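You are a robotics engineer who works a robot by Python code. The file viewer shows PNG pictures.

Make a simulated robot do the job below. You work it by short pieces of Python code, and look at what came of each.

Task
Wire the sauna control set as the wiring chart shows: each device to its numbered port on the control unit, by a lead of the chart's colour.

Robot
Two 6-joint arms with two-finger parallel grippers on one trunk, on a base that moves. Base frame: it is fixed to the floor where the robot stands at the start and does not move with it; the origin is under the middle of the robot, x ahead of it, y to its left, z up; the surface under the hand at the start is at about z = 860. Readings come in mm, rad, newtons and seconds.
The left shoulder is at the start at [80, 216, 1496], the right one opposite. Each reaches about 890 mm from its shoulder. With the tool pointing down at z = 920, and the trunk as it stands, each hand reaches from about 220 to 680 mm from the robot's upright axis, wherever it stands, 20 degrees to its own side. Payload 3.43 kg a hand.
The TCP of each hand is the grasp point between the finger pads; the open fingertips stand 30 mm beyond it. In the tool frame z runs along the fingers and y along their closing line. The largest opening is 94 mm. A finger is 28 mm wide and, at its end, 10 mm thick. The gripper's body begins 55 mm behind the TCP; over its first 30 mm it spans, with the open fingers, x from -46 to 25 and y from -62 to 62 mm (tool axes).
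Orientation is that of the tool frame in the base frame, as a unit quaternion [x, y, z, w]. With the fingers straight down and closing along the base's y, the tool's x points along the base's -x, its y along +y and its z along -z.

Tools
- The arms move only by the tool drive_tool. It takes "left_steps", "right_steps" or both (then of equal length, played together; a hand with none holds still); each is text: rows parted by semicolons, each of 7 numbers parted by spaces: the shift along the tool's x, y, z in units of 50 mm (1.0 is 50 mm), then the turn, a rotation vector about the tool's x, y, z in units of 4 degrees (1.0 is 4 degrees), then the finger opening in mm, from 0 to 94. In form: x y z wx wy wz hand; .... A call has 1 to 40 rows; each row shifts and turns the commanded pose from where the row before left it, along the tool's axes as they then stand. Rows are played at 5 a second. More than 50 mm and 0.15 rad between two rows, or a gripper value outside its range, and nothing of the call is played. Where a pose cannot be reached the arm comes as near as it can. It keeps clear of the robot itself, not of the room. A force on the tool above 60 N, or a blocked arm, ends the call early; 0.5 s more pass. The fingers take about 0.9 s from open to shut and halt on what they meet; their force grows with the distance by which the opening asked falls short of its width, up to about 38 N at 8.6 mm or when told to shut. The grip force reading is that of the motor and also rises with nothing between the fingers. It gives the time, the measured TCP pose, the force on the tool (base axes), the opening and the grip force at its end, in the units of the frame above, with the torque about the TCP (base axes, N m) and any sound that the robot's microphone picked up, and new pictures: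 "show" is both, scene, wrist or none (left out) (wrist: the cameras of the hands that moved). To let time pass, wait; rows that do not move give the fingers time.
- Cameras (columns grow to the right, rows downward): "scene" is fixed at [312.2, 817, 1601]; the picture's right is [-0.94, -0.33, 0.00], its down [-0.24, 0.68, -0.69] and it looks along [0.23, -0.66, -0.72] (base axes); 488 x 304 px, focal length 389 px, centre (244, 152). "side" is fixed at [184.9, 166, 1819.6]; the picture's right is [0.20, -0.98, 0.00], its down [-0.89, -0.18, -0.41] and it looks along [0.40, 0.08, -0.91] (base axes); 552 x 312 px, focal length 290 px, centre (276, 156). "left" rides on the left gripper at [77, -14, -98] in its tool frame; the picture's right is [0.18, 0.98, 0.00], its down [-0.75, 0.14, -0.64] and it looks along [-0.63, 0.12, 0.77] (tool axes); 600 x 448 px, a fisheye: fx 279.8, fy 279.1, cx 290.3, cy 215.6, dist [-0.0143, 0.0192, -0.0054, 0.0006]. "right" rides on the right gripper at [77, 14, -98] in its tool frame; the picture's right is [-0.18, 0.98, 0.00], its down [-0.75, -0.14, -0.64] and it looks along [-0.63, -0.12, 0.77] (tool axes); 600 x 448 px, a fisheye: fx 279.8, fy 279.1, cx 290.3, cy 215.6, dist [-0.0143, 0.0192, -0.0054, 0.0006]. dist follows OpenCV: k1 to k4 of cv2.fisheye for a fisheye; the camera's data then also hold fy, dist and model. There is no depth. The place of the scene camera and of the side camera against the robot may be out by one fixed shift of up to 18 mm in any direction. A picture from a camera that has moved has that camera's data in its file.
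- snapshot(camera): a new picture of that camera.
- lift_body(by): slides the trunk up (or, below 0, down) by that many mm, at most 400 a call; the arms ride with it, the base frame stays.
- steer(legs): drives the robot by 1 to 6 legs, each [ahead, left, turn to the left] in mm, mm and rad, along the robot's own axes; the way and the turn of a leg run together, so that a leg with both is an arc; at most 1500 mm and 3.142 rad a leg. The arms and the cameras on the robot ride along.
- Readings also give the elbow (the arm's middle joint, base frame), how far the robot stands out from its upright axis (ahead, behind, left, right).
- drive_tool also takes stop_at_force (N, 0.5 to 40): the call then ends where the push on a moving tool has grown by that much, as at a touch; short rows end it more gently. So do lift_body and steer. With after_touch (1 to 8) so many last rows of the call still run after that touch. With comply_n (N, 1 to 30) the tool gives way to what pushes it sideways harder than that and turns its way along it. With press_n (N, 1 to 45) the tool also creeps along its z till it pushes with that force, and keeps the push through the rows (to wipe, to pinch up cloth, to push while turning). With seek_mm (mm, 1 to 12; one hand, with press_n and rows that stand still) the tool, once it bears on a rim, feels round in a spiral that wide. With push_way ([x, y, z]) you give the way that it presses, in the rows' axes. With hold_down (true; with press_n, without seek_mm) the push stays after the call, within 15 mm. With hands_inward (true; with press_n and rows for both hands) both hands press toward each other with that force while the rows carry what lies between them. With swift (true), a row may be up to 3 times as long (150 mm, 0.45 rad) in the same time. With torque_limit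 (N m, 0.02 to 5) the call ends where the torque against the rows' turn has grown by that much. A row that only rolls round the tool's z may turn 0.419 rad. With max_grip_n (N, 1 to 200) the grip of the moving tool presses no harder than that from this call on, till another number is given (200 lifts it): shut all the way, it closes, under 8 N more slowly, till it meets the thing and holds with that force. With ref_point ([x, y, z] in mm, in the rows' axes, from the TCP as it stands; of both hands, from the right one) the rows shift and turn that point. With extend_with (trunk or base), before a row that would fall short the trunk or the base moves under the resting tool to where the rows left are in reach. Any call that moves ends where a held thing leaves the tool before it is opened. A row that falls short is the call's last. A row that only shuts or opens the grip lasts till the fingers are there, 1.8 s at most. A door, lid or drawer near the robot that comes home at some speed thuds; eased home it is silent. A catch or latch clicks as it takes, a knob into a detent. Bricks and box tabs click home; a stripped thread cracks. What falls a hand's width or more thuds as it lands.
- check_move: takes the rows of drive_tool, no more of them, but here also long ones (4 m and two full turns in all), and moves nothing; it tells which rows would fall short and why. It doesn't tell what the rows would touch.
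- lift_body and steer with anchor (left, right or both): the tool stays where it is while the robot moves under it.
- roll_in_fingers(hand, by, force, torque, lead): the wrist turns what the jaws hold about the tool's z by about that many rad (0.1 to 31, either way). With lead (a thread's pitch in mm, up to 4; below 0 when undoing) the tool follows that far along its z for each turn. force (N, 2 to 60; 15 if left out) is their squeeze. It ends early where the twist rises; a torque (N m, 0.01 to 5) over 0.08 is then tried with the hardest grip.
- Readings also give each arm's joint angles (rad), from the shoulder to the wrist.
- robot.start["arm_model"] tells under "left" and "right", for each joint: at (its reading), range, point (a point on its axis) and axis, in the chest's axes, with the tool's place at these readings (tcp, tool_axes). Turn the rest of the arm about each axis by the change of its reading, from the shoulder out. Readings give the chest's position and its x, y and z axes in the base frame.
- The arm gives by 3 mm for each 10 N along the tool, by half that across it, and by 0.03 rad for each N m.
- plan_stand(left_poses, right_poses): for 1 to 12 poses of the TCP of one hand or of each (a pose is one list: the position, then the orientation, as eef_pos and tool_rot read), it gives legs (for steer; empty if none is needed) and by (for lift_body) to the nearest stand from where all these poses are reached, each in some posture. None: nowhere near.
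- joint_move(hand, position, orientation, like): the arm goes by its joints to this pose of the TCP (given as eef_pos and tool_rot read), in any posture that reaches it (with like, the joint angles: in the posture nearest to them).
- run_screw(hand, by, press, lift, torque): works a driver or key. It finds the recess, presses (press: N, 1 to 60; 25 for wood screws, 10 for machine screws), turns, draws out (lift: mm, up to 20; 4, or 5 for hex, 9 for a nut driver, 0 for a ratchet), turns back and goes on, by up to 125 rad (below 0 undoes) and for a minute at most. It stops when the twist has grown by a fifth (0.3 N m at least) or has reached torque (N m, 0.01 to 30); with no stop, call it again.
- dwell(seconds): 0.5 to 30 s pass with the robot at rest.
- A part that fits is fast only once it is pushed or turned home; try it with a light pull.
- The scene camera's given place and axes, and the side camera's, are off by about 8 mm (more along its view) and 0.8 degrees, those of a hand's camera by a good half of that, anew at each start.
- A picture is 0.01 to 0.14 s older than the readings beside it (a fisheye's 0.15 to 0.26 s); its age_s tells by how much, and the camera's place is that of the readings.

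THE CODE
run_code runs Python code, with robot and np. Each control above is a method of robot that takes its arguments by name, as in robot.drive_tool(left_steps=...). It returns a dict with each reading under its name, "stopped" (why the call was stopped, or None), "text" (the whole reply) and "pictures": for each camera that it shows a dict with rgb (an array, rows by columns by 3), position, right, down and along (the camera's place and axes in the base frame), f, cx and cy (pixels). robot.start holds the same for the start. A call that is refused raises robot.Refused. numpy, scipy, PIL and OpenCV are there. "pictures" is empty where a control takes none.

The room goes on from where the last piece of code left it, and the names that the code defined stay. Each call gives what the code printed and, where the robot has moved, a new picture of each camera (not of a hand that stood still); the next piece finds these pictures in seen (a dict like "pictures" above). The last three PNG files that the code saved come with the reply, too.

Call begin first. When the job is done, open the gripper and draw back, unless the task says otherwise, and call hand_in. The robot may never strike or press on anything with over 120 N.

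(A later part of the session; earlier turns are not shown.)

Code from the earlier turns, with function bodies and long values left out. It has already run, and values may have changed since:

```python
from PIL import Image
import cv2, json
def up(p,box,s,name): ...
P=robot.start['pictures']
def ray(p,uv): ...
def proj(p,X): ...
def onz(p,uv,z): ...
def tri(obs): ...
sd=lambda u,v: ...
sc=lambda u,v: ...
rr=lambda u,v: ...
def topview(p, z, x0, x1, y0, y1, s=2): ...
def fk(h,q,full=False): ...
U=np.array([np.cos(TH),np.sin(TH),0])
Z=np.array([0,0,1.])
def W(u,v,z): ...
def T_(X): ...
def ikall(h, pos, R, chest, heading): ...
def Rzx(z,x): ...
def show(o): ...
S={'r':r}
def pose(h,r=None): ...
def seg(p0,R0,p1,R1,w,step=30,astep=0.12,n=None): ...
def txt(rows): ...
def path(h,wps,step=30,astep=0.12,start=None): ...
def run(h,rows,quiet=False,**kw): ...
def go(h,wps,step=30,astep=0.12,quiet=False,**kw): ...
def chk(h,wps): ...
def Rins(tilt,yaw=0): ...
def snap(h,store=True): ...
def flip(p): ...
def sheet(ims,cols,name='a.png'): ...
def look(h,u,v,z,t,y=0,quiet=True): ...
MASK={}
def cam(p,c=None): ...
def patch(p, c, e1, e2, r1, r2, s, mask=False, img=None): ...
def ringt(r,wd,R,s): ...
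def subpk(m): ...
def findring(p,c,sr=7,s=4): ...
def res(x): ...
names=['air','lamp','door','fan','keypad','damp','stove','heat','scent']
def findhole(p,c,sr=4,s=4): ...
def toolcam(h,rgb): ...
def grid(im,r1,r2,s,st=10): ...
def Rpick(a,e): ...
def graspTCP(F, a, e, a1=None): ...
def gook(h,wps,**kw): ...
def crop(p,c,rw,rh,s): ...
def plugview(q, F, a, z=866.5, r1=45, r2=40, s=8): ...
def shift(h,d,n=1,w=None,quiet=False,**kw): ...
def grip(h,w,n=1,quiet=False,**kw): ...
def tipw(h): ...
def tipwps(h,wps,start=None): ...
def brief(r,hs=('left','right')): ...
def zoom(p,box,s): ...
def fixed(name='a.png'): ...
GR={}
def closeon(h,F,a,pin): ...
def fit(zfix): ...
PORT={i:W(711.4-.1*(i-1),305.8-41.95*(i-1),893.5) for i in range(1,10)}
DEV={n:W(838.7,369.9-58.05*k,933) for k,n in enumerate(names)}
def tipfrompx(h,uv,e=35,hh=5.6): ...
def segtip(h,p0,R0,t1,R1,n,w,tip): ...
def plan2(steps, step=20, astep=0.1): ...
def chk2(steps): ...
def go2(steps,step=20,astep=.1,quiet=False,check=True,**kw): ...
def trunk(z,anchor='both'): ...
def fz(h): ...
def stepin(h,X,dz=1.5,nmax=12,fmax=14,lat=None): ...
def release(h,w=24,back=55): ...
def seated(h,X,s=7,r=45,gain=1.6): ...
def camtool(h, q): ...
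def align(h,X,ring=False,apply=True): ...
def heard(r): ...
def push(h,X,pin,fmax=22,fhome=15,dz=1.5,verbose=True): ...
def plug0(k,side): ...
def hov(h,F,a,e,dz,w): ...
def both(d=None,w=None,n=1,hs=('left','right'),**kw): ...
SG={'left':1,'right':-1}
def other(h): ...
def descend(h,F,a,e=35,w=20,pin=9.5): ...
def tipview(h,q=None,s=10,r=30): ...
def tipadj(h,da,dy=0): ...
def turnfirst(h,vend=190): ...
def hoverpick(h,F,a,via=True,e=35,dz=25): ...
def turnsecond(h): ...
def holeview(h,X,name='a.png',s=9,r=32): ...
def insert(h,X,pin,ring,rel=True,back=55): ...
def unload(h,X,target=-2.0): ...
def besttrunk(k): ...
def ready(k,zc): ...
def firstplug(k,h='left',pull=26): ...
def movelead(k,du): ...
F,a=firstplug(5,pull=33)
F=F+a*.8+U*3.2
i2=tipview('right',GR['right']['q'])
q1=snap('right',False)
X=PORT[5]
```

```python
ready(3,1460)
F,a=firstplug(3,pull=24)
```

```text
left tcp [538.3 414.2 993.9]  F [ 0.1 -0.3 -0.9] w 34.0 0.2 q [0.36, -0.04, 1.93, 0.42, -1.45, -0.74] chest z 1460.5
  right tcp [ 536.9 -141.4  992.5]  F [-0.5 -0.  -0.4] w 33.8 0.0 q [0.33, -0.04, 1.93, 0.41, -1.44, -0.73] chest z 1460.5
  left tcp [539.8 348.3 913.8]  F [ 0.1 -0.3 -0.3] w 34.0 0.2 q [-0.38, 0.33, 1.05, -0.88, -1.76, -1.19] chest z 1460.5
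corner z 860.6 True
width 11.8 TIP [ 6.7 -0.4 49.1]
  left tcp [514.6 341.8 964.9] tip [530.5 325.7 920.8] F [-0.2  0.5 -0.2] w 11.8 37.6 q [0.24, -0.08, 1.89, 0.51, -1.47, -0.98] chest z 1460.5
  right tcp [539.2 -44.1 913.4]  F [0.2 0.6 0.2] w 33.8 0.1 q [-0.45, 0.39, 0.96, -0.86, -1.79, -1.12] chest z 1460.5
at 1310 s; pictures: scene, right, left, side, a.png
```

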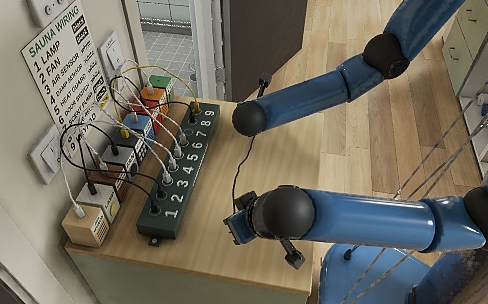

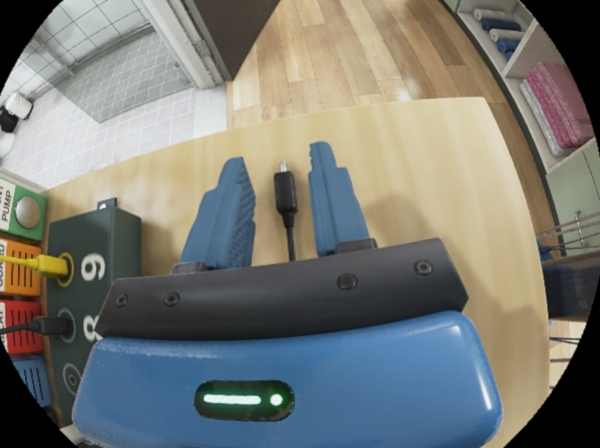

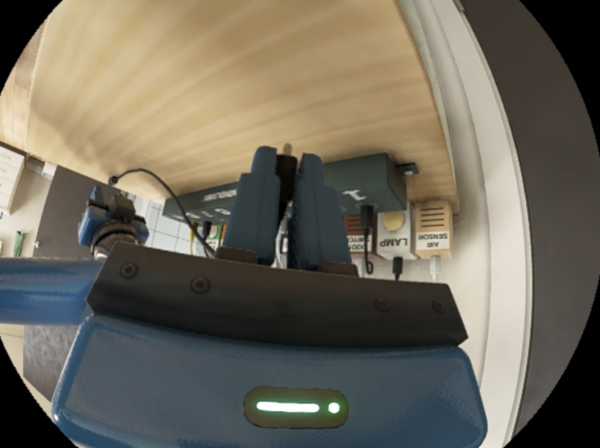

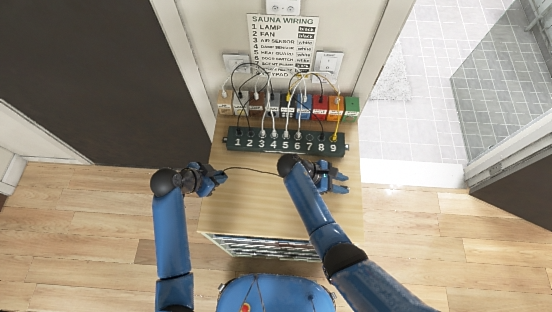

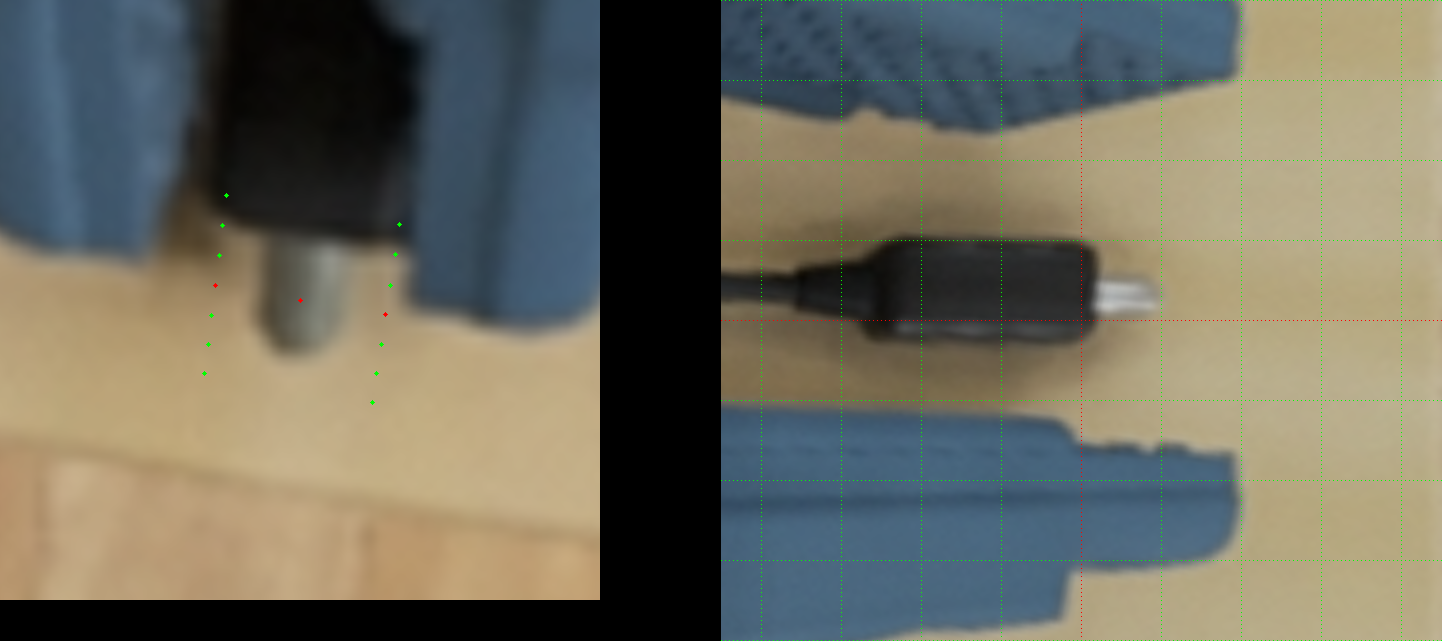

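```python
tipadj('left',3.8,0)
F=F+a*.4+U*3.5
descend('right',F,a,pin=9.5);i2=tipview('right',GR['right']['q'])
turnsecond('right')
go2([{'left':(W(590,150,985),Rins(35,-15)),'right':(W(610,-140,965),Rins(35,22))}],quiet=True)
trunk(1360)
X=DEV['scent']
print(chk2([{'left':(W(620,110,1010),None),'right':(W(760,-130,962),None)},{'right':(X+Z*20,None)},{'right':(X-Z*22,None)}]))
go2([{'left':(W(620,110,1010),None),'right':(W(760,-130,962),None)}],step=8,stop_at_force=4,quiet=True)
go2([{'left':(W(640,110,1005),None),'right':(X+Z*18,None)}],step=6,stop_at_force=4)
S['r']=robot.dwell(seconds=.6);q1=snap('right',False)
sheet([i2,flip(q1)],2,'b.png')
```

```text
corner z 860.4 True
width 11.8 TIP [ 8.3  0.2 51.4]
  left tcp [ 568.7  155.8 1032.5] tip [590.5 149.7 984.7] F [ 0.7 -0.   0. ] w 11.8 37.9 q [-0.44, 0.22, 2.08, -0.11, -1.7, 0.14] chest z 1362.5
  right tcp [ 588.2 -147.  1012.6] tip [ 609.5 -138.4  965.9] F [ 1.2 -0.4  0.8] w 11.8 37.8 q [0.28, 0.2, 2.04, 0.37, -1.72, -0.52] chest z 1362.5
every row is in reach
  left tcp [ 618.   116.3 1053.7] tip [ 639.8  110.1 1005.9] F [-1.  -0.7  0.4] w 11.8 38.2 q [-0.48, 0.39, 1.89, -0.13, -1.68, 0.17] chest z 1362.4
  right tcp [ 817.  -101.   994.9] tip [838.2 -92.4 948.2] F [ 0.2  0.4 -0.3] w 11.8 37.7 q [0.1, 0.77, 1.03, 0.28, -1.25, -0.5] chest z 1362.4
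at 1337 s; pictures: scene, right, left, side, b.png
```

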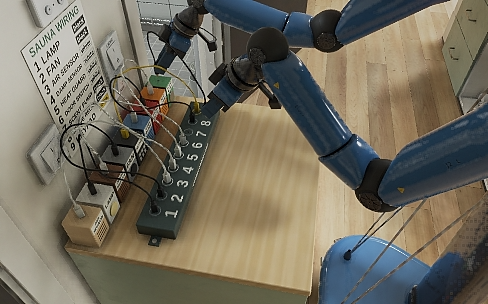

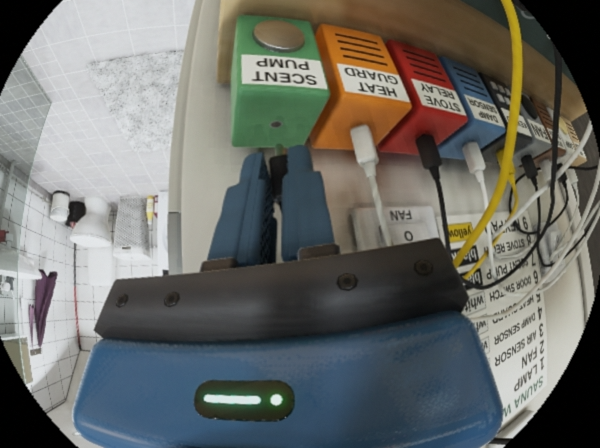

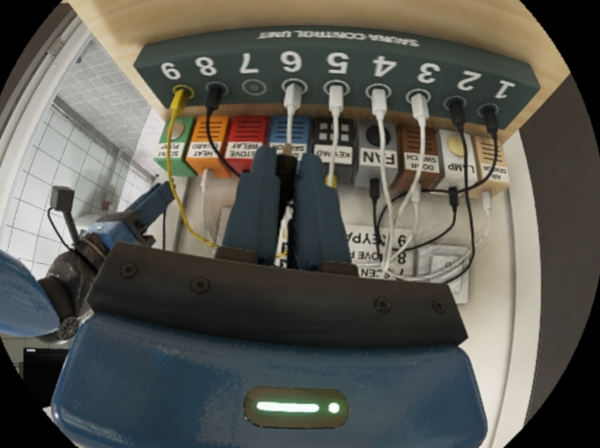

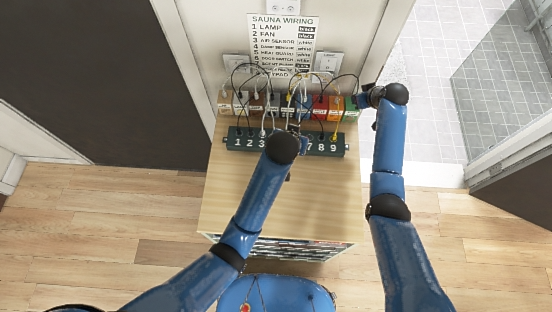

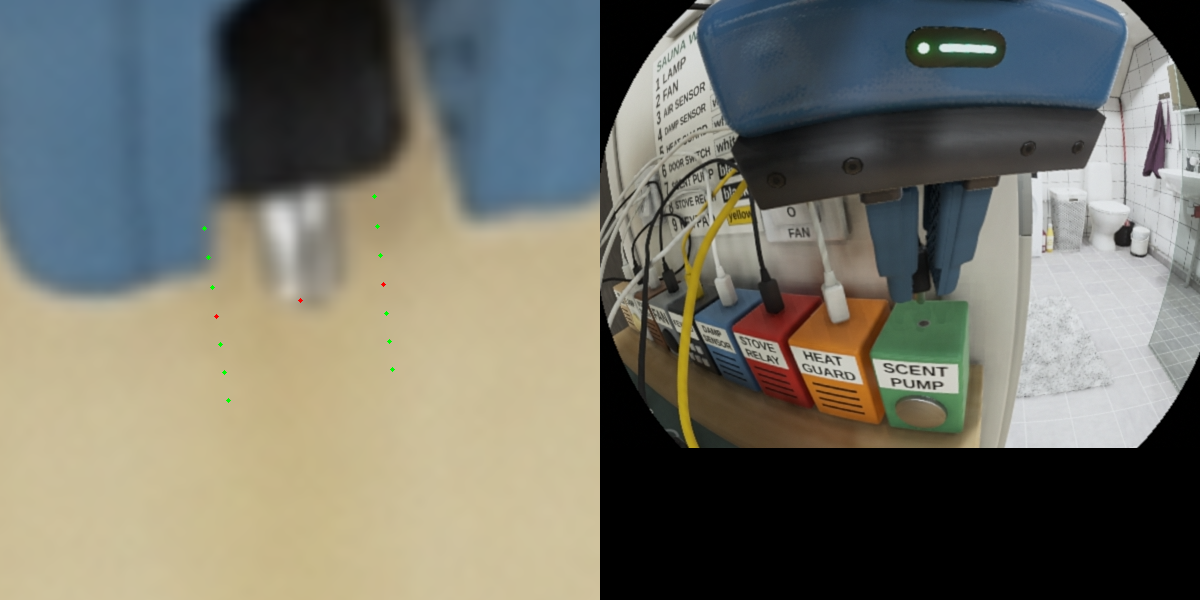

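```python
tipadj('right',.6,-.3)
insert('right',X,9.5,False)
Image.open('a.png').save('b.png')
go2([{'right':(W(760,-130,968),None)},{'right':(W(620,-190,965),Rins(35,25),34)}],step=10,stop_at_force=4,quiet=True)
X=PORT[7]
go2([{'left':(W(660,54,960),Rins(35,0))},{'left':(W(700,54,930),Rins(35,0))},{'left':(X+Z*22,None)}],step=8,stop_at_force=4)
insert('left',X,9.5,True)
go2([{'left':(W(600,100,955),Rins(35,-10))},{'left':(W(560,400,950),Rins(35,-25),34)}],quiet=True);fixed('c.png');
```

```text
hole seen [-1.2  0.3] score 0.97 corr [-1.7  1.6] height 4.7
hole seen [-0.6  1.3] score 0.98 corr [1.  0.3] height 5.9
depth/F: 1.1/1(2,1) 2.6/2(0,-0) 3.7/4(-1,1) 3.9/5(1,1) 4.1/6(-1,0) 4.4/8(1,-0) 5.8/9(-1,0) 5.1/10(0,1) 5.6/12(-1,0) ['heard: snap'] 10.2/8(3,-1) 10.3/10(1,1) 10.3/12(0,-1) 10.4/14(-2,-1) 10.3/17(-2,-0)
pull F [-1.7  0.1 -3.7] tip [ 0.9 -0.2 -9.7]
F before release [-1.2  0.7  2.5]
  right tcp [ 788.2 -114.8 1014.9] tip [ 809.5 -106.5  967.6] F [0.4 0.7 0.5] w 23.7 0.0 q [0.13, 0.68, 1.25, 0.29, -1.39, -0.49] chest z 1361.5
  left tcp [687.   57.  962.4] tip [709.6  56.5 914.5] F [-0.3  0.7 -0.2] w 11.8 38.3 q [-0.57, 0.56, 1.3, -0.32, -1.34, 0.56] chest z 1362.5
hole seen [ 0.5 -0.5] score 0.67 corr [-0.1  1. ] height 5.1
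hole seen [1.2 0.4] score 0.69 corr [-0.4  0.2] height 4.7
  left tcp [689.4  53.4 940.5] tip [712.4  52.7 892.8] F [ 1.8 -1.3 -1. ] w 11.8 38.0 q [-0.57, 0.55, 1.25, -0.33, -1.27, 0.58] chest z 1362.5
  >> ["stopped in row 10 (left hand): the force on the tool changed by as much as was asked; the commanded pose now lies on the row's line, as far along as the tool got"]
depth/F: 0.7/1(3,-1) 0.4/2(2,-0) 2.3/3(2,1) 2.5/6(0,-0) 3.4/6(-0,0) 3.5/8(0,1) 4.0/9(0,2) 3.6/10(-1,-0) 5.1/12(0,-0) ['heard: snap'] 8.7/9(0,1) 9.1/10(1,0) 9.2/12(1,0) 9.2/16(-0,2)
pull F [-2.5 -1.1 -4.4] tip [ 1.3 -0.3 -9.3]
F before release [-1.5  1.7  2. ]
  left tcp [657.3  55.9 977.3] tip [680.2  55.3 929.6] F [-0.1 -1.   0.6] w 23.7 0.1 q [-0.6, 0.5, 1.45, -0.34, -1.43, 0.56] chest z 1362.1
at 1420 s; pictures: scene, right, left, side, b.png, a.png, c.png
```

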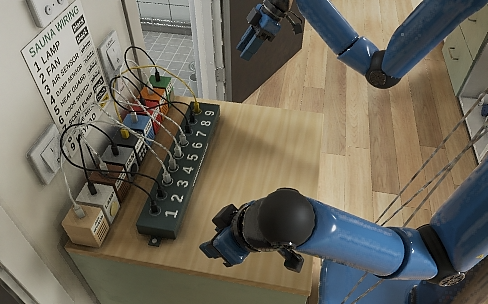

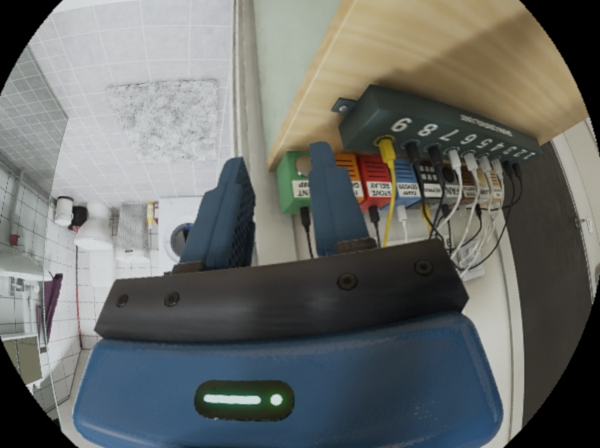

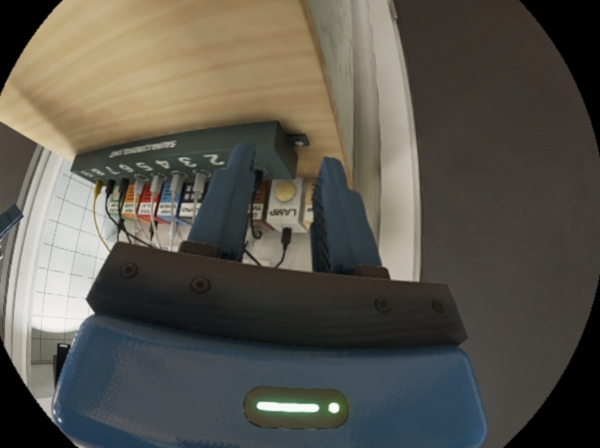

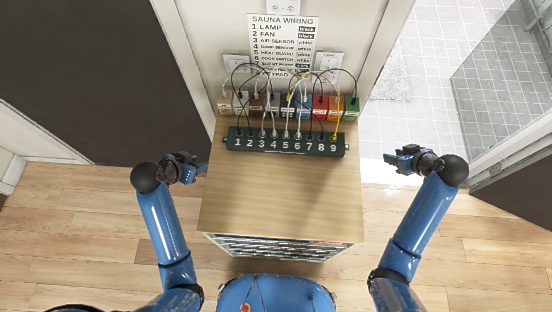

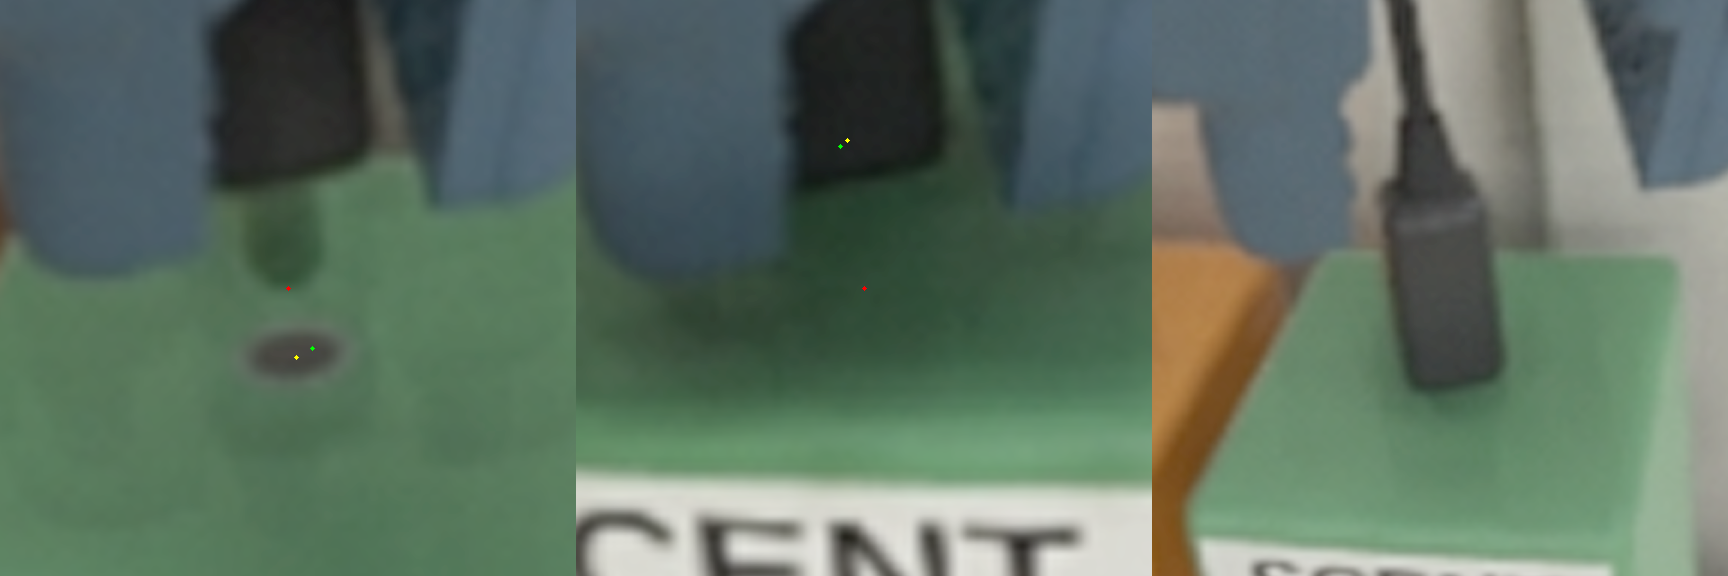

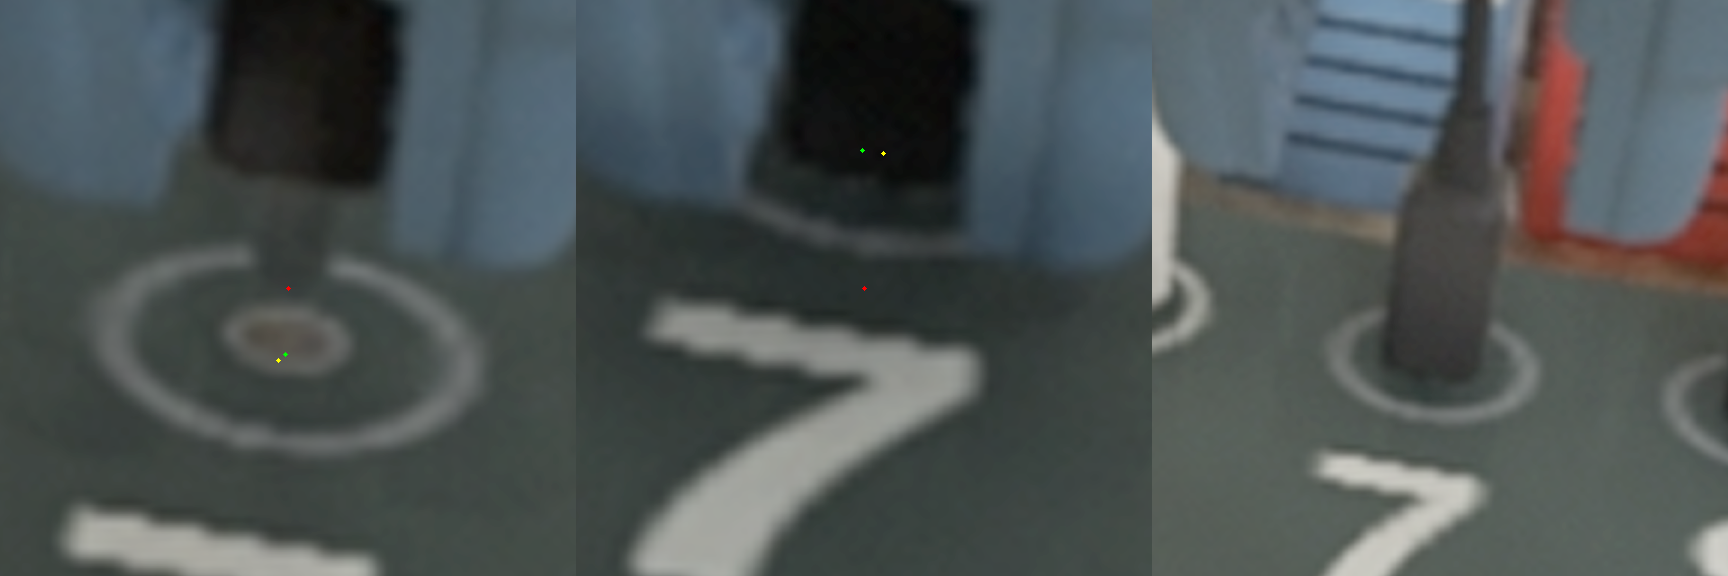

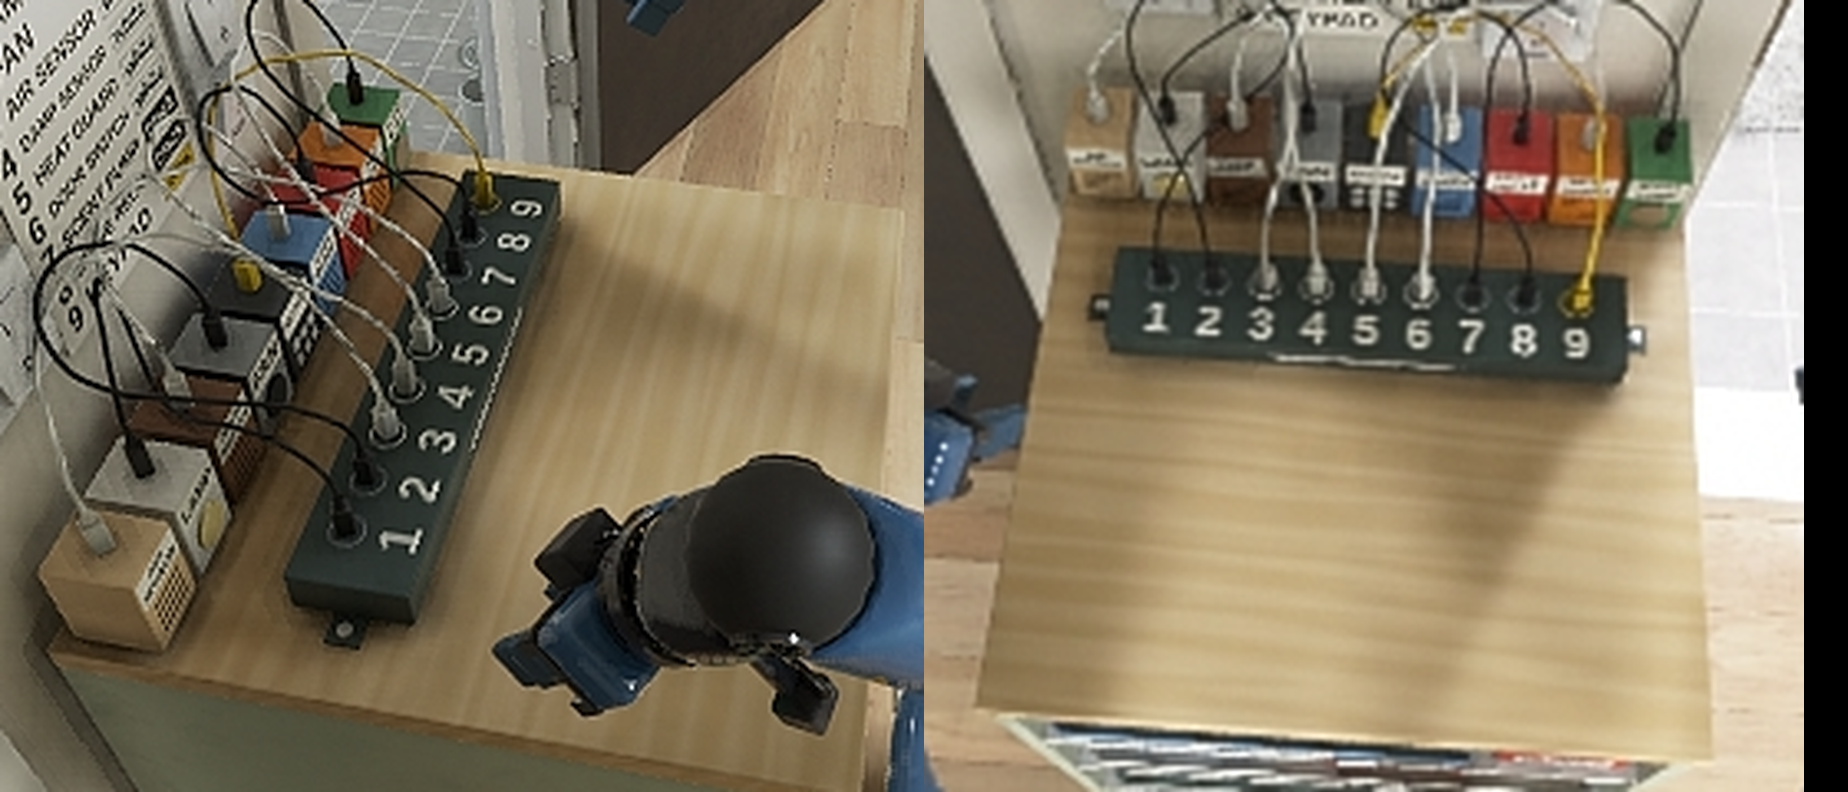

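```python
views=[]
for h,vs in(('left',(300,200)),('right',(80,-20))):
    for v in vs:
        go2([{h:(W(640,v,915),Rins(48,0),94)}],quiet=True,stop_at_force=4);S['r']=robot.dwell(seconds=.6);views.append(snap(h,False))
    go2([{h:(W(570,138+SG[h]*290,960),Rins(35,-20*SG[h]),94)}],quiet=True)
def gam(im): return np.clip(255*(im/255.)**.7,0,255).astype(np.uint8)
def side(X,q):
    d=X-cam(q)['position'];d[2]=0;d/=np.linalg.norm(d);im=gam(patch(q,X+Z*15,np.cross(d,Z),-Z,16,30,6));im=im.copy()
    for z in(0,26): im[int((30+15-z)*6),::5]=(255,0,0)
    return im
def pickview(X):
    best=None
    for q in views:
        uv=proj(cam(q),[X,X+Z*30]).round().astype(int)
        occ=sum(MASK[q['hand']][min(max(y,0),447),min(max(x,0),599)] for x,y in uv)
        s=np.linalg.norm(cam(q)['position']-X)+occ*500
        if best is None or s<best[0]: best=(s,q)
    return best[1]
sheet([side(PORT[i],pickview(PORT[i])) for i in PORT]+[side(DEV[n],pickview(DEV[n])) for n in names],9)
sheet([flip(q) for q in views],2,'b.png')
qs=robot.snapshot(camera='scene')['pictures']['scene'];qd=robot.snapshot(camera='side')['pictures']['side']
sheet([zoom(P['scene'],(15,0,145,195),3.4),zoom(qs,(15,0,145,195),3.4),zoom(P['side'],(215,5,355,95),3.4),zoom(qd,(215,5,355,95),3.4)],4,'c.png')
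```

```text
Traceback (most recent call last):
  File "code73", line 20, in <module>
    sheet([side(PORT[i],pickview(PORT[i])) for i in PORT]+[side(DEV[n],pickview(DEV[n])) for n in names],9)
                        ~~~~~~~~^^^^^^^^^
  File "code73", line 17, in pickview
    s=np.linalg.norm(cam(q)['position']-X)+occ*500
                                           ~~~^~~~
OverflowError: Python integer 500 out of bounds for uint8
at 1454 s; pictures: scene, right, left, side
```

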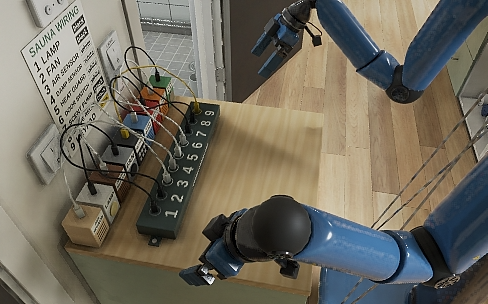

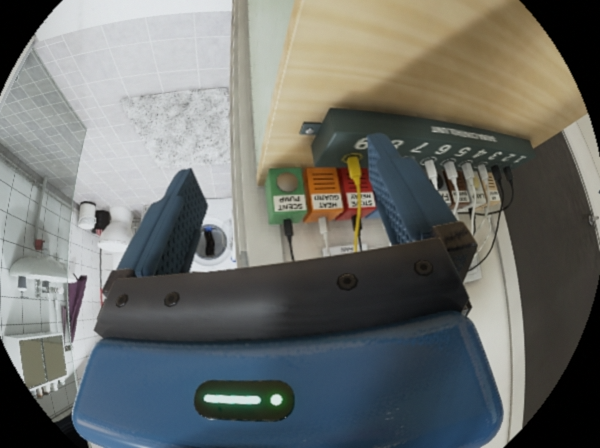

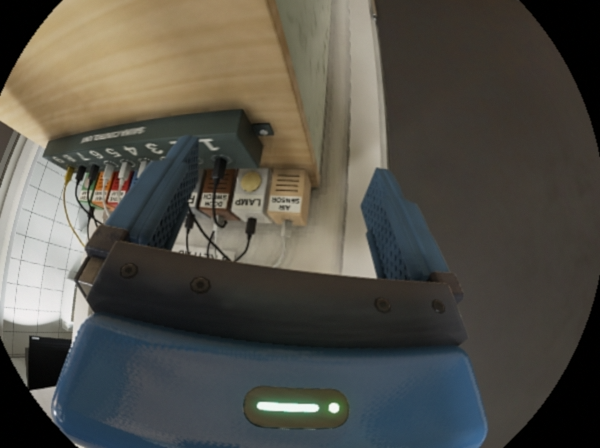

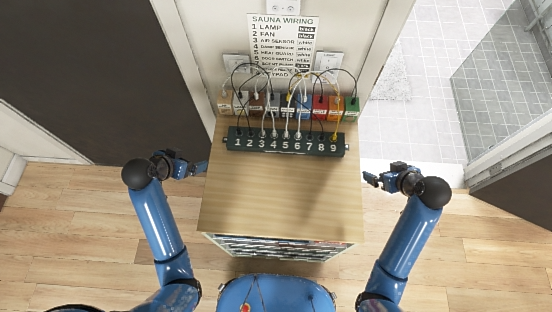

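```python
MASK={h:MASK[h] for h in MASK}
def pickview(X):
    best=None
    for q in views:
        uv=proj(cam(q),[X,X+Z*30]).round().astype(int)
        occ=sum(int(MASK[q['hand']][min(max(y,0),447),min(max(x,0),599)]) for x,y in uv)
        s=np.linalg.norm(cam(q)['position']-X)+occ*500
        if best is None or s<best[0]: best=(s,q)
    return best[1]
sheet([side(PORT[i],pickview(PORT[i])) for i in PORT]+[side(DEV[n],pickview(DEV[n])) for n in names],9)
sheet([zoom(q,(100,100,500,290),2.2)[::-1,::-1] for q in views],2,'b.png')
qs=robot.snapshot(camera='scene')['pictures']['scene'];qd=robot.snapshot(camera='side')['pictures']['side']
sheet([zoom(P['scene'],(15,0,145,195),3.4),zoom(qs,(15,0,145,195),3.4),zoom(P['side'],(215,5,355,95),3.4),zoom(qd,(215,5,355,95),3.4)],4,'c.png')
```

```text
at 1454 s; pictures: a.png, b.png, c.png
```

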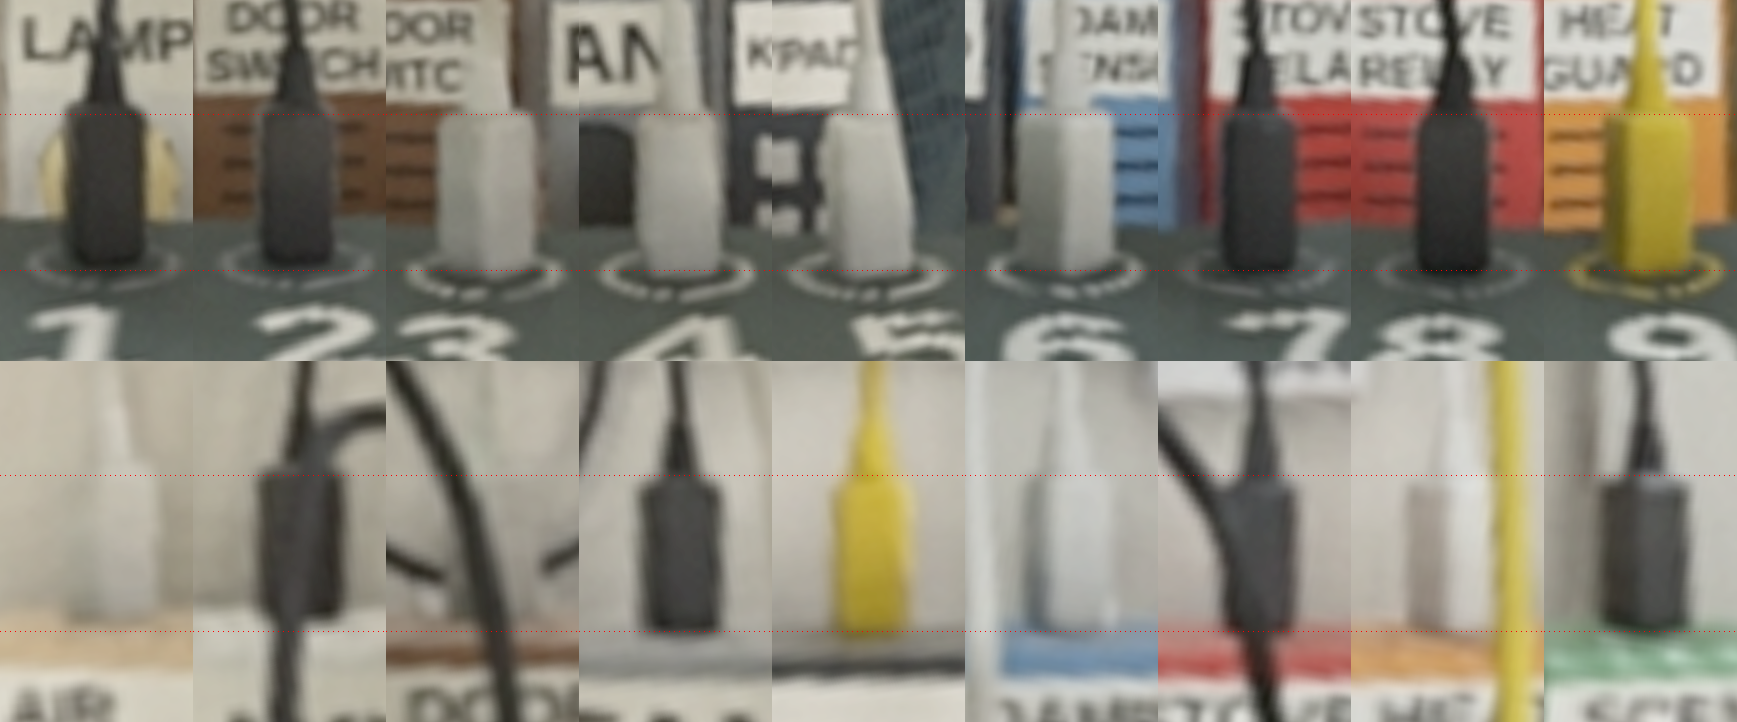

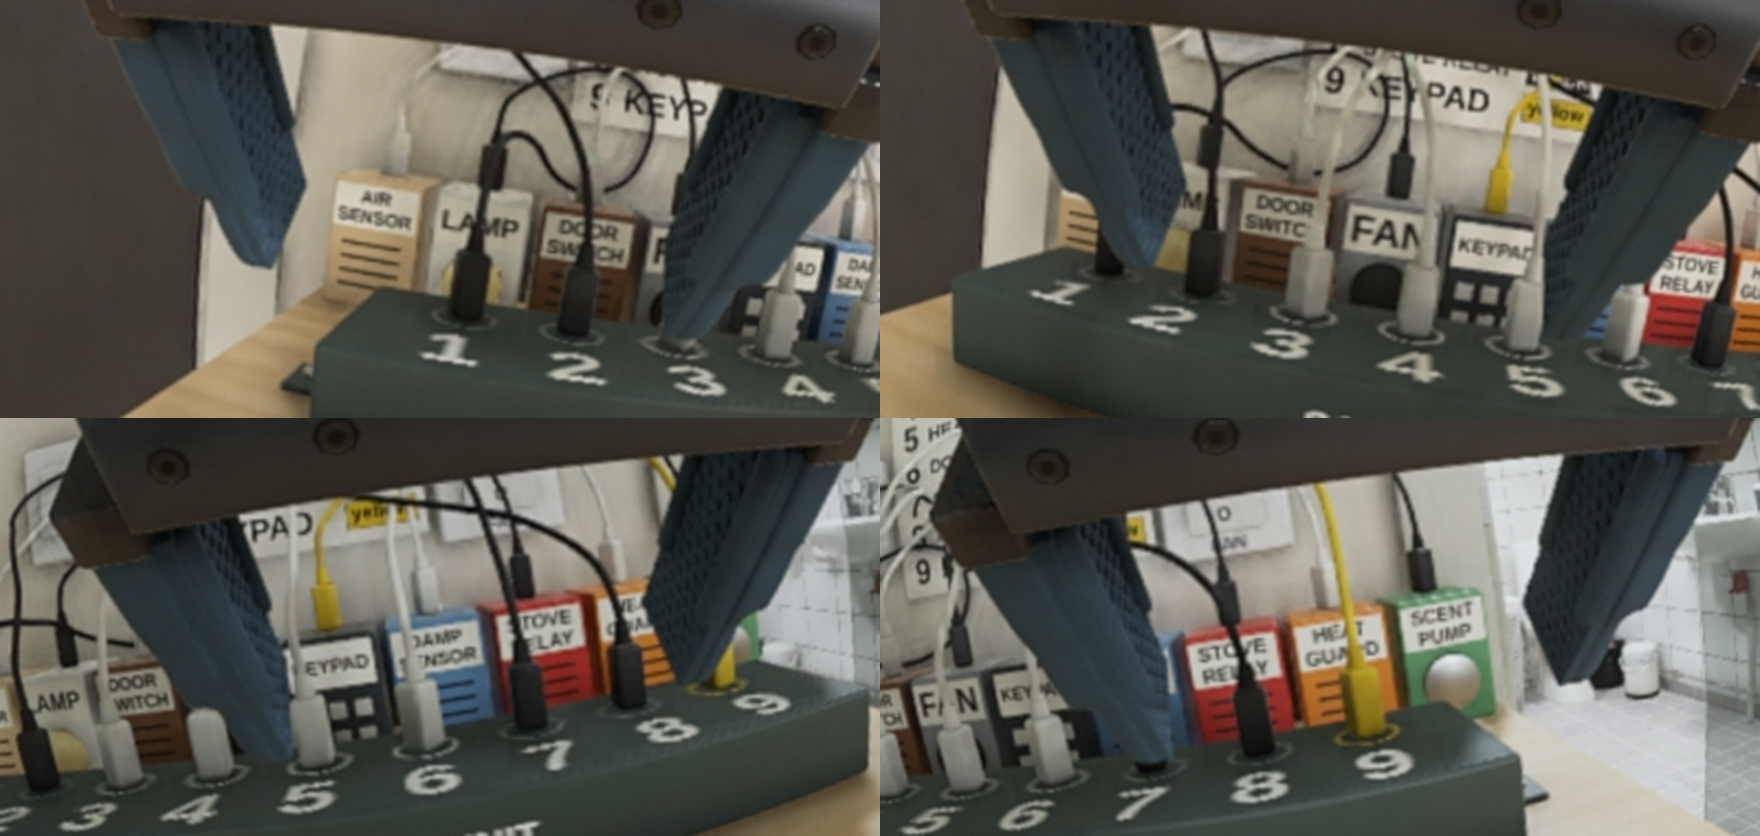

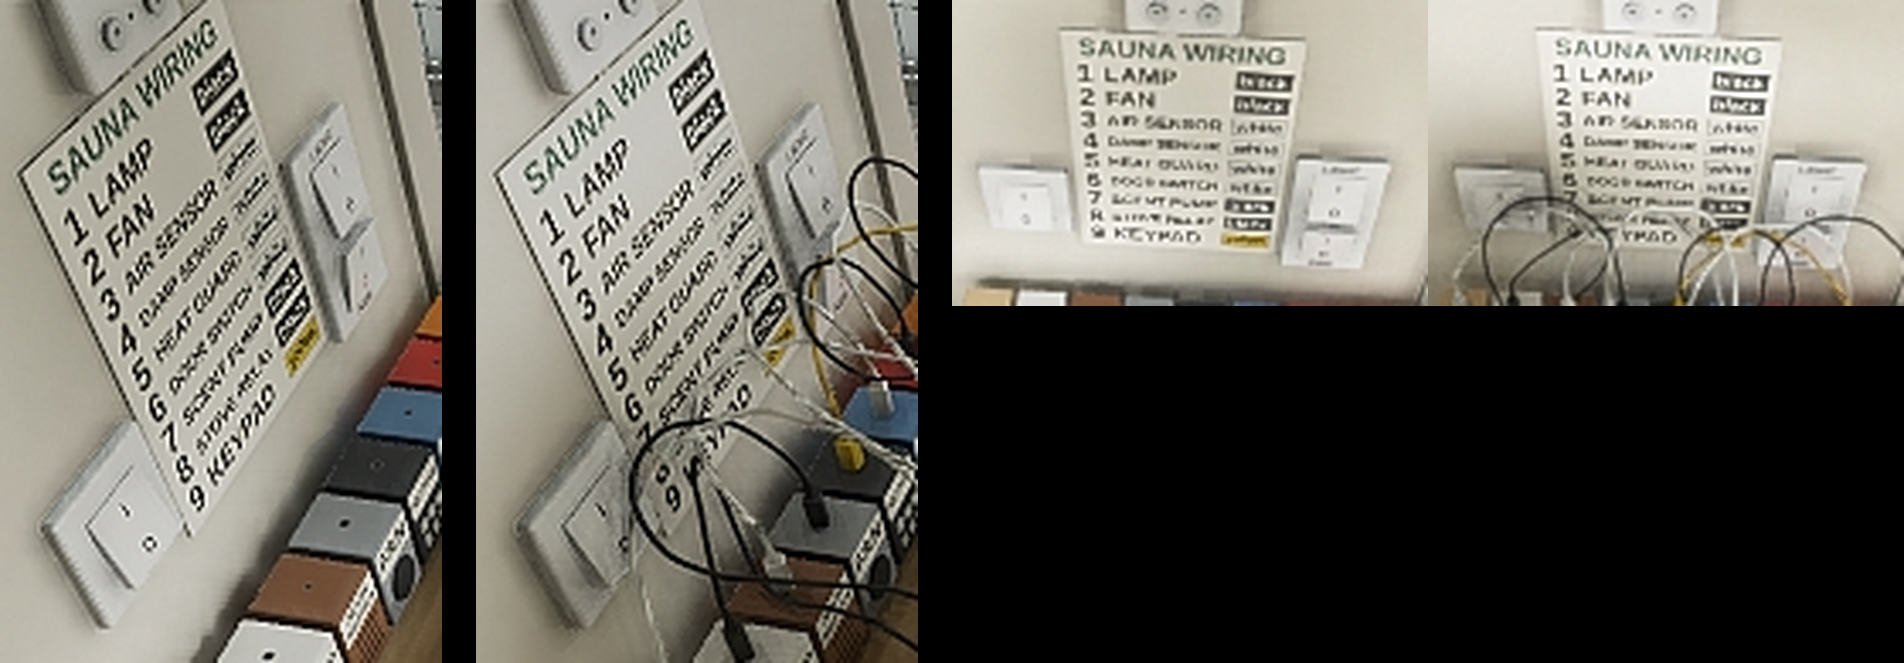

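```python
go2([{'left':(W(740,440,935),Rins(48,-35),94)}],quiet=True,stop_at_force=4);S['r']=robot.dwell(seconds=.6);q=snap('left',False)
sheet([cv2.resize(side(DEV[n],q),None,fx=1.6,fy=1.6,interpolation=cv2.INTER_CUBIC) for n in names[:4]],4)
go2([{'left':(W(600,440,960),Rins(35,-20),94)}],quiet=True)
trunk(1450)
go2([{h:(W(500,138+SG[h]*280,990),Rins(30,-15*SG[h]),94) for h in SG}])
S['r']=robot.dwell(seconds=3);brief(S['r']);fixed('b.png');
```

```text
left tcp [ 579.8  448.9 1004.5]  F [ 0.6  0.1 -0.6] w 93.7 0.1 q [0.38, 0.09, 1.85, 0.39, -1.47, -0.68] chest z 1450.3
  right tcp [ 546.3 -159.9 1008.1]  F [-0.2  0.  -0.4] w 93.9 0.0 q [0.34, -0.0, 1.98, 0.37, -1.49, -0.63] chest z 1450.3
  left tcp [ 480.1  423.2 1041.2]  F [-0.6 -0.1  1. ] w 93.7 0.0 q [0.38, -0.12, 2.23, 0.31, -1.68, -0.53] chest z 1450.2
  right tcp [ 483.2 -145.1 1040. ]  F [0.3 0.2 0.1] w 93.9 0.1 q [0.32, -0.12, 2.24, 0.28, -1.66, -0.49] chest z 1450.2
  left tcp [ 480.2  423.2 1041.3]  F [ 0.2 -0.7  0.7] w 93.7 0.2 q [0.38, -0.12, 2.23, 0.31, -1.68, -0.53] chest z 1450.2
  right tcp [ 483.4 -145.1 1040.1]  F [-0.6 -1.   0.2] w 93.9 0.0 q [0.32, -0.12, 2.23, 0.28, -1.66, -0.49] chest z 1450.2
at 1471 s; pictures: scene, right, left, side, a.png, b.png
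```

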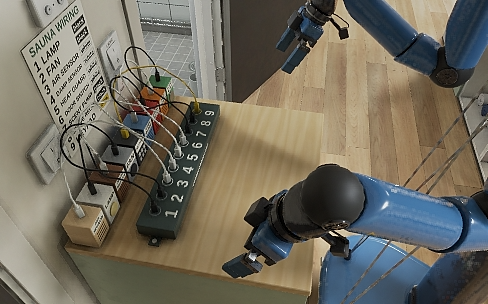

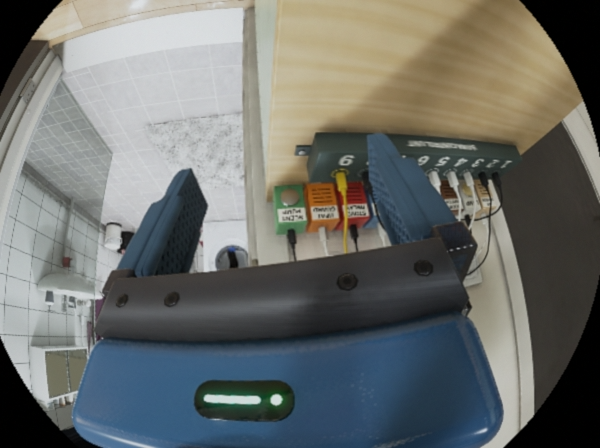

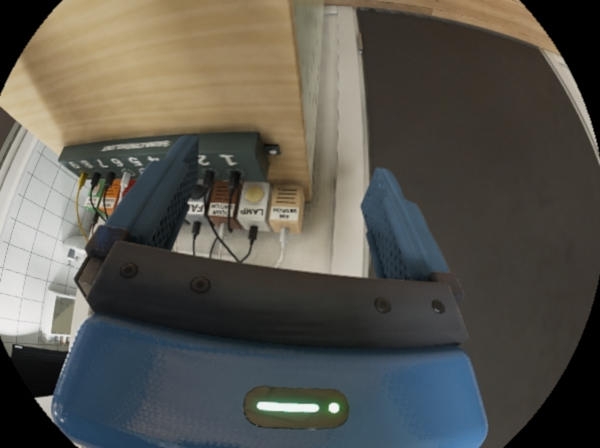

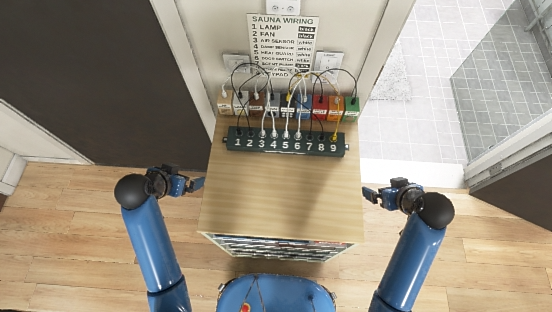

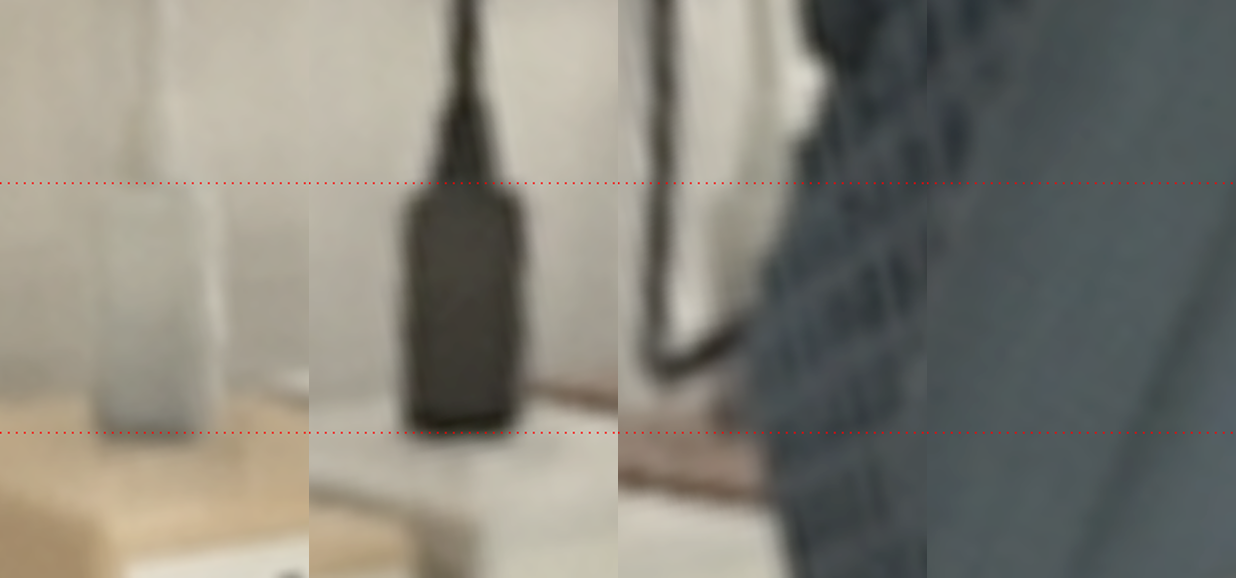

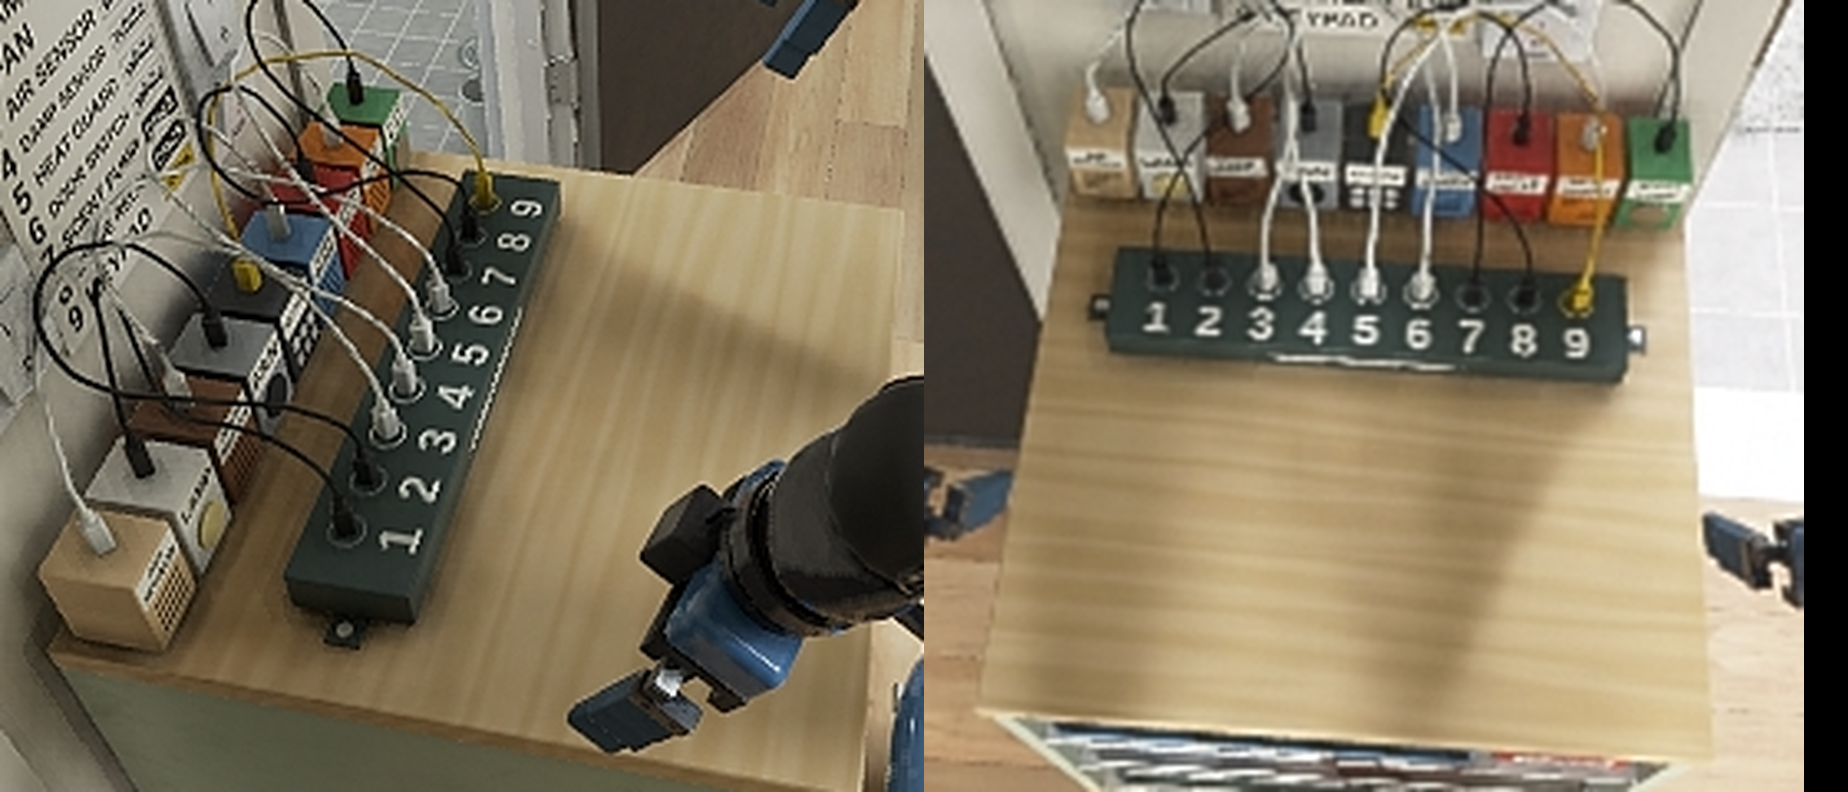

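```python
sheet([cv2.resize(side(DEV[n],views[k]),None,fx=1.5,fy=1.5,interpolation=cv2.INTER_CUBIC) for k in(1,0) for n in('door','fan')]+[cv2.resize(side(DEV['stove'],views[2]),None,fx=1.5,fy=1.5,interpolation=cv2.INTER_CUBIC)],5)
```

```text
at 1471 s; pictures: a.png
```

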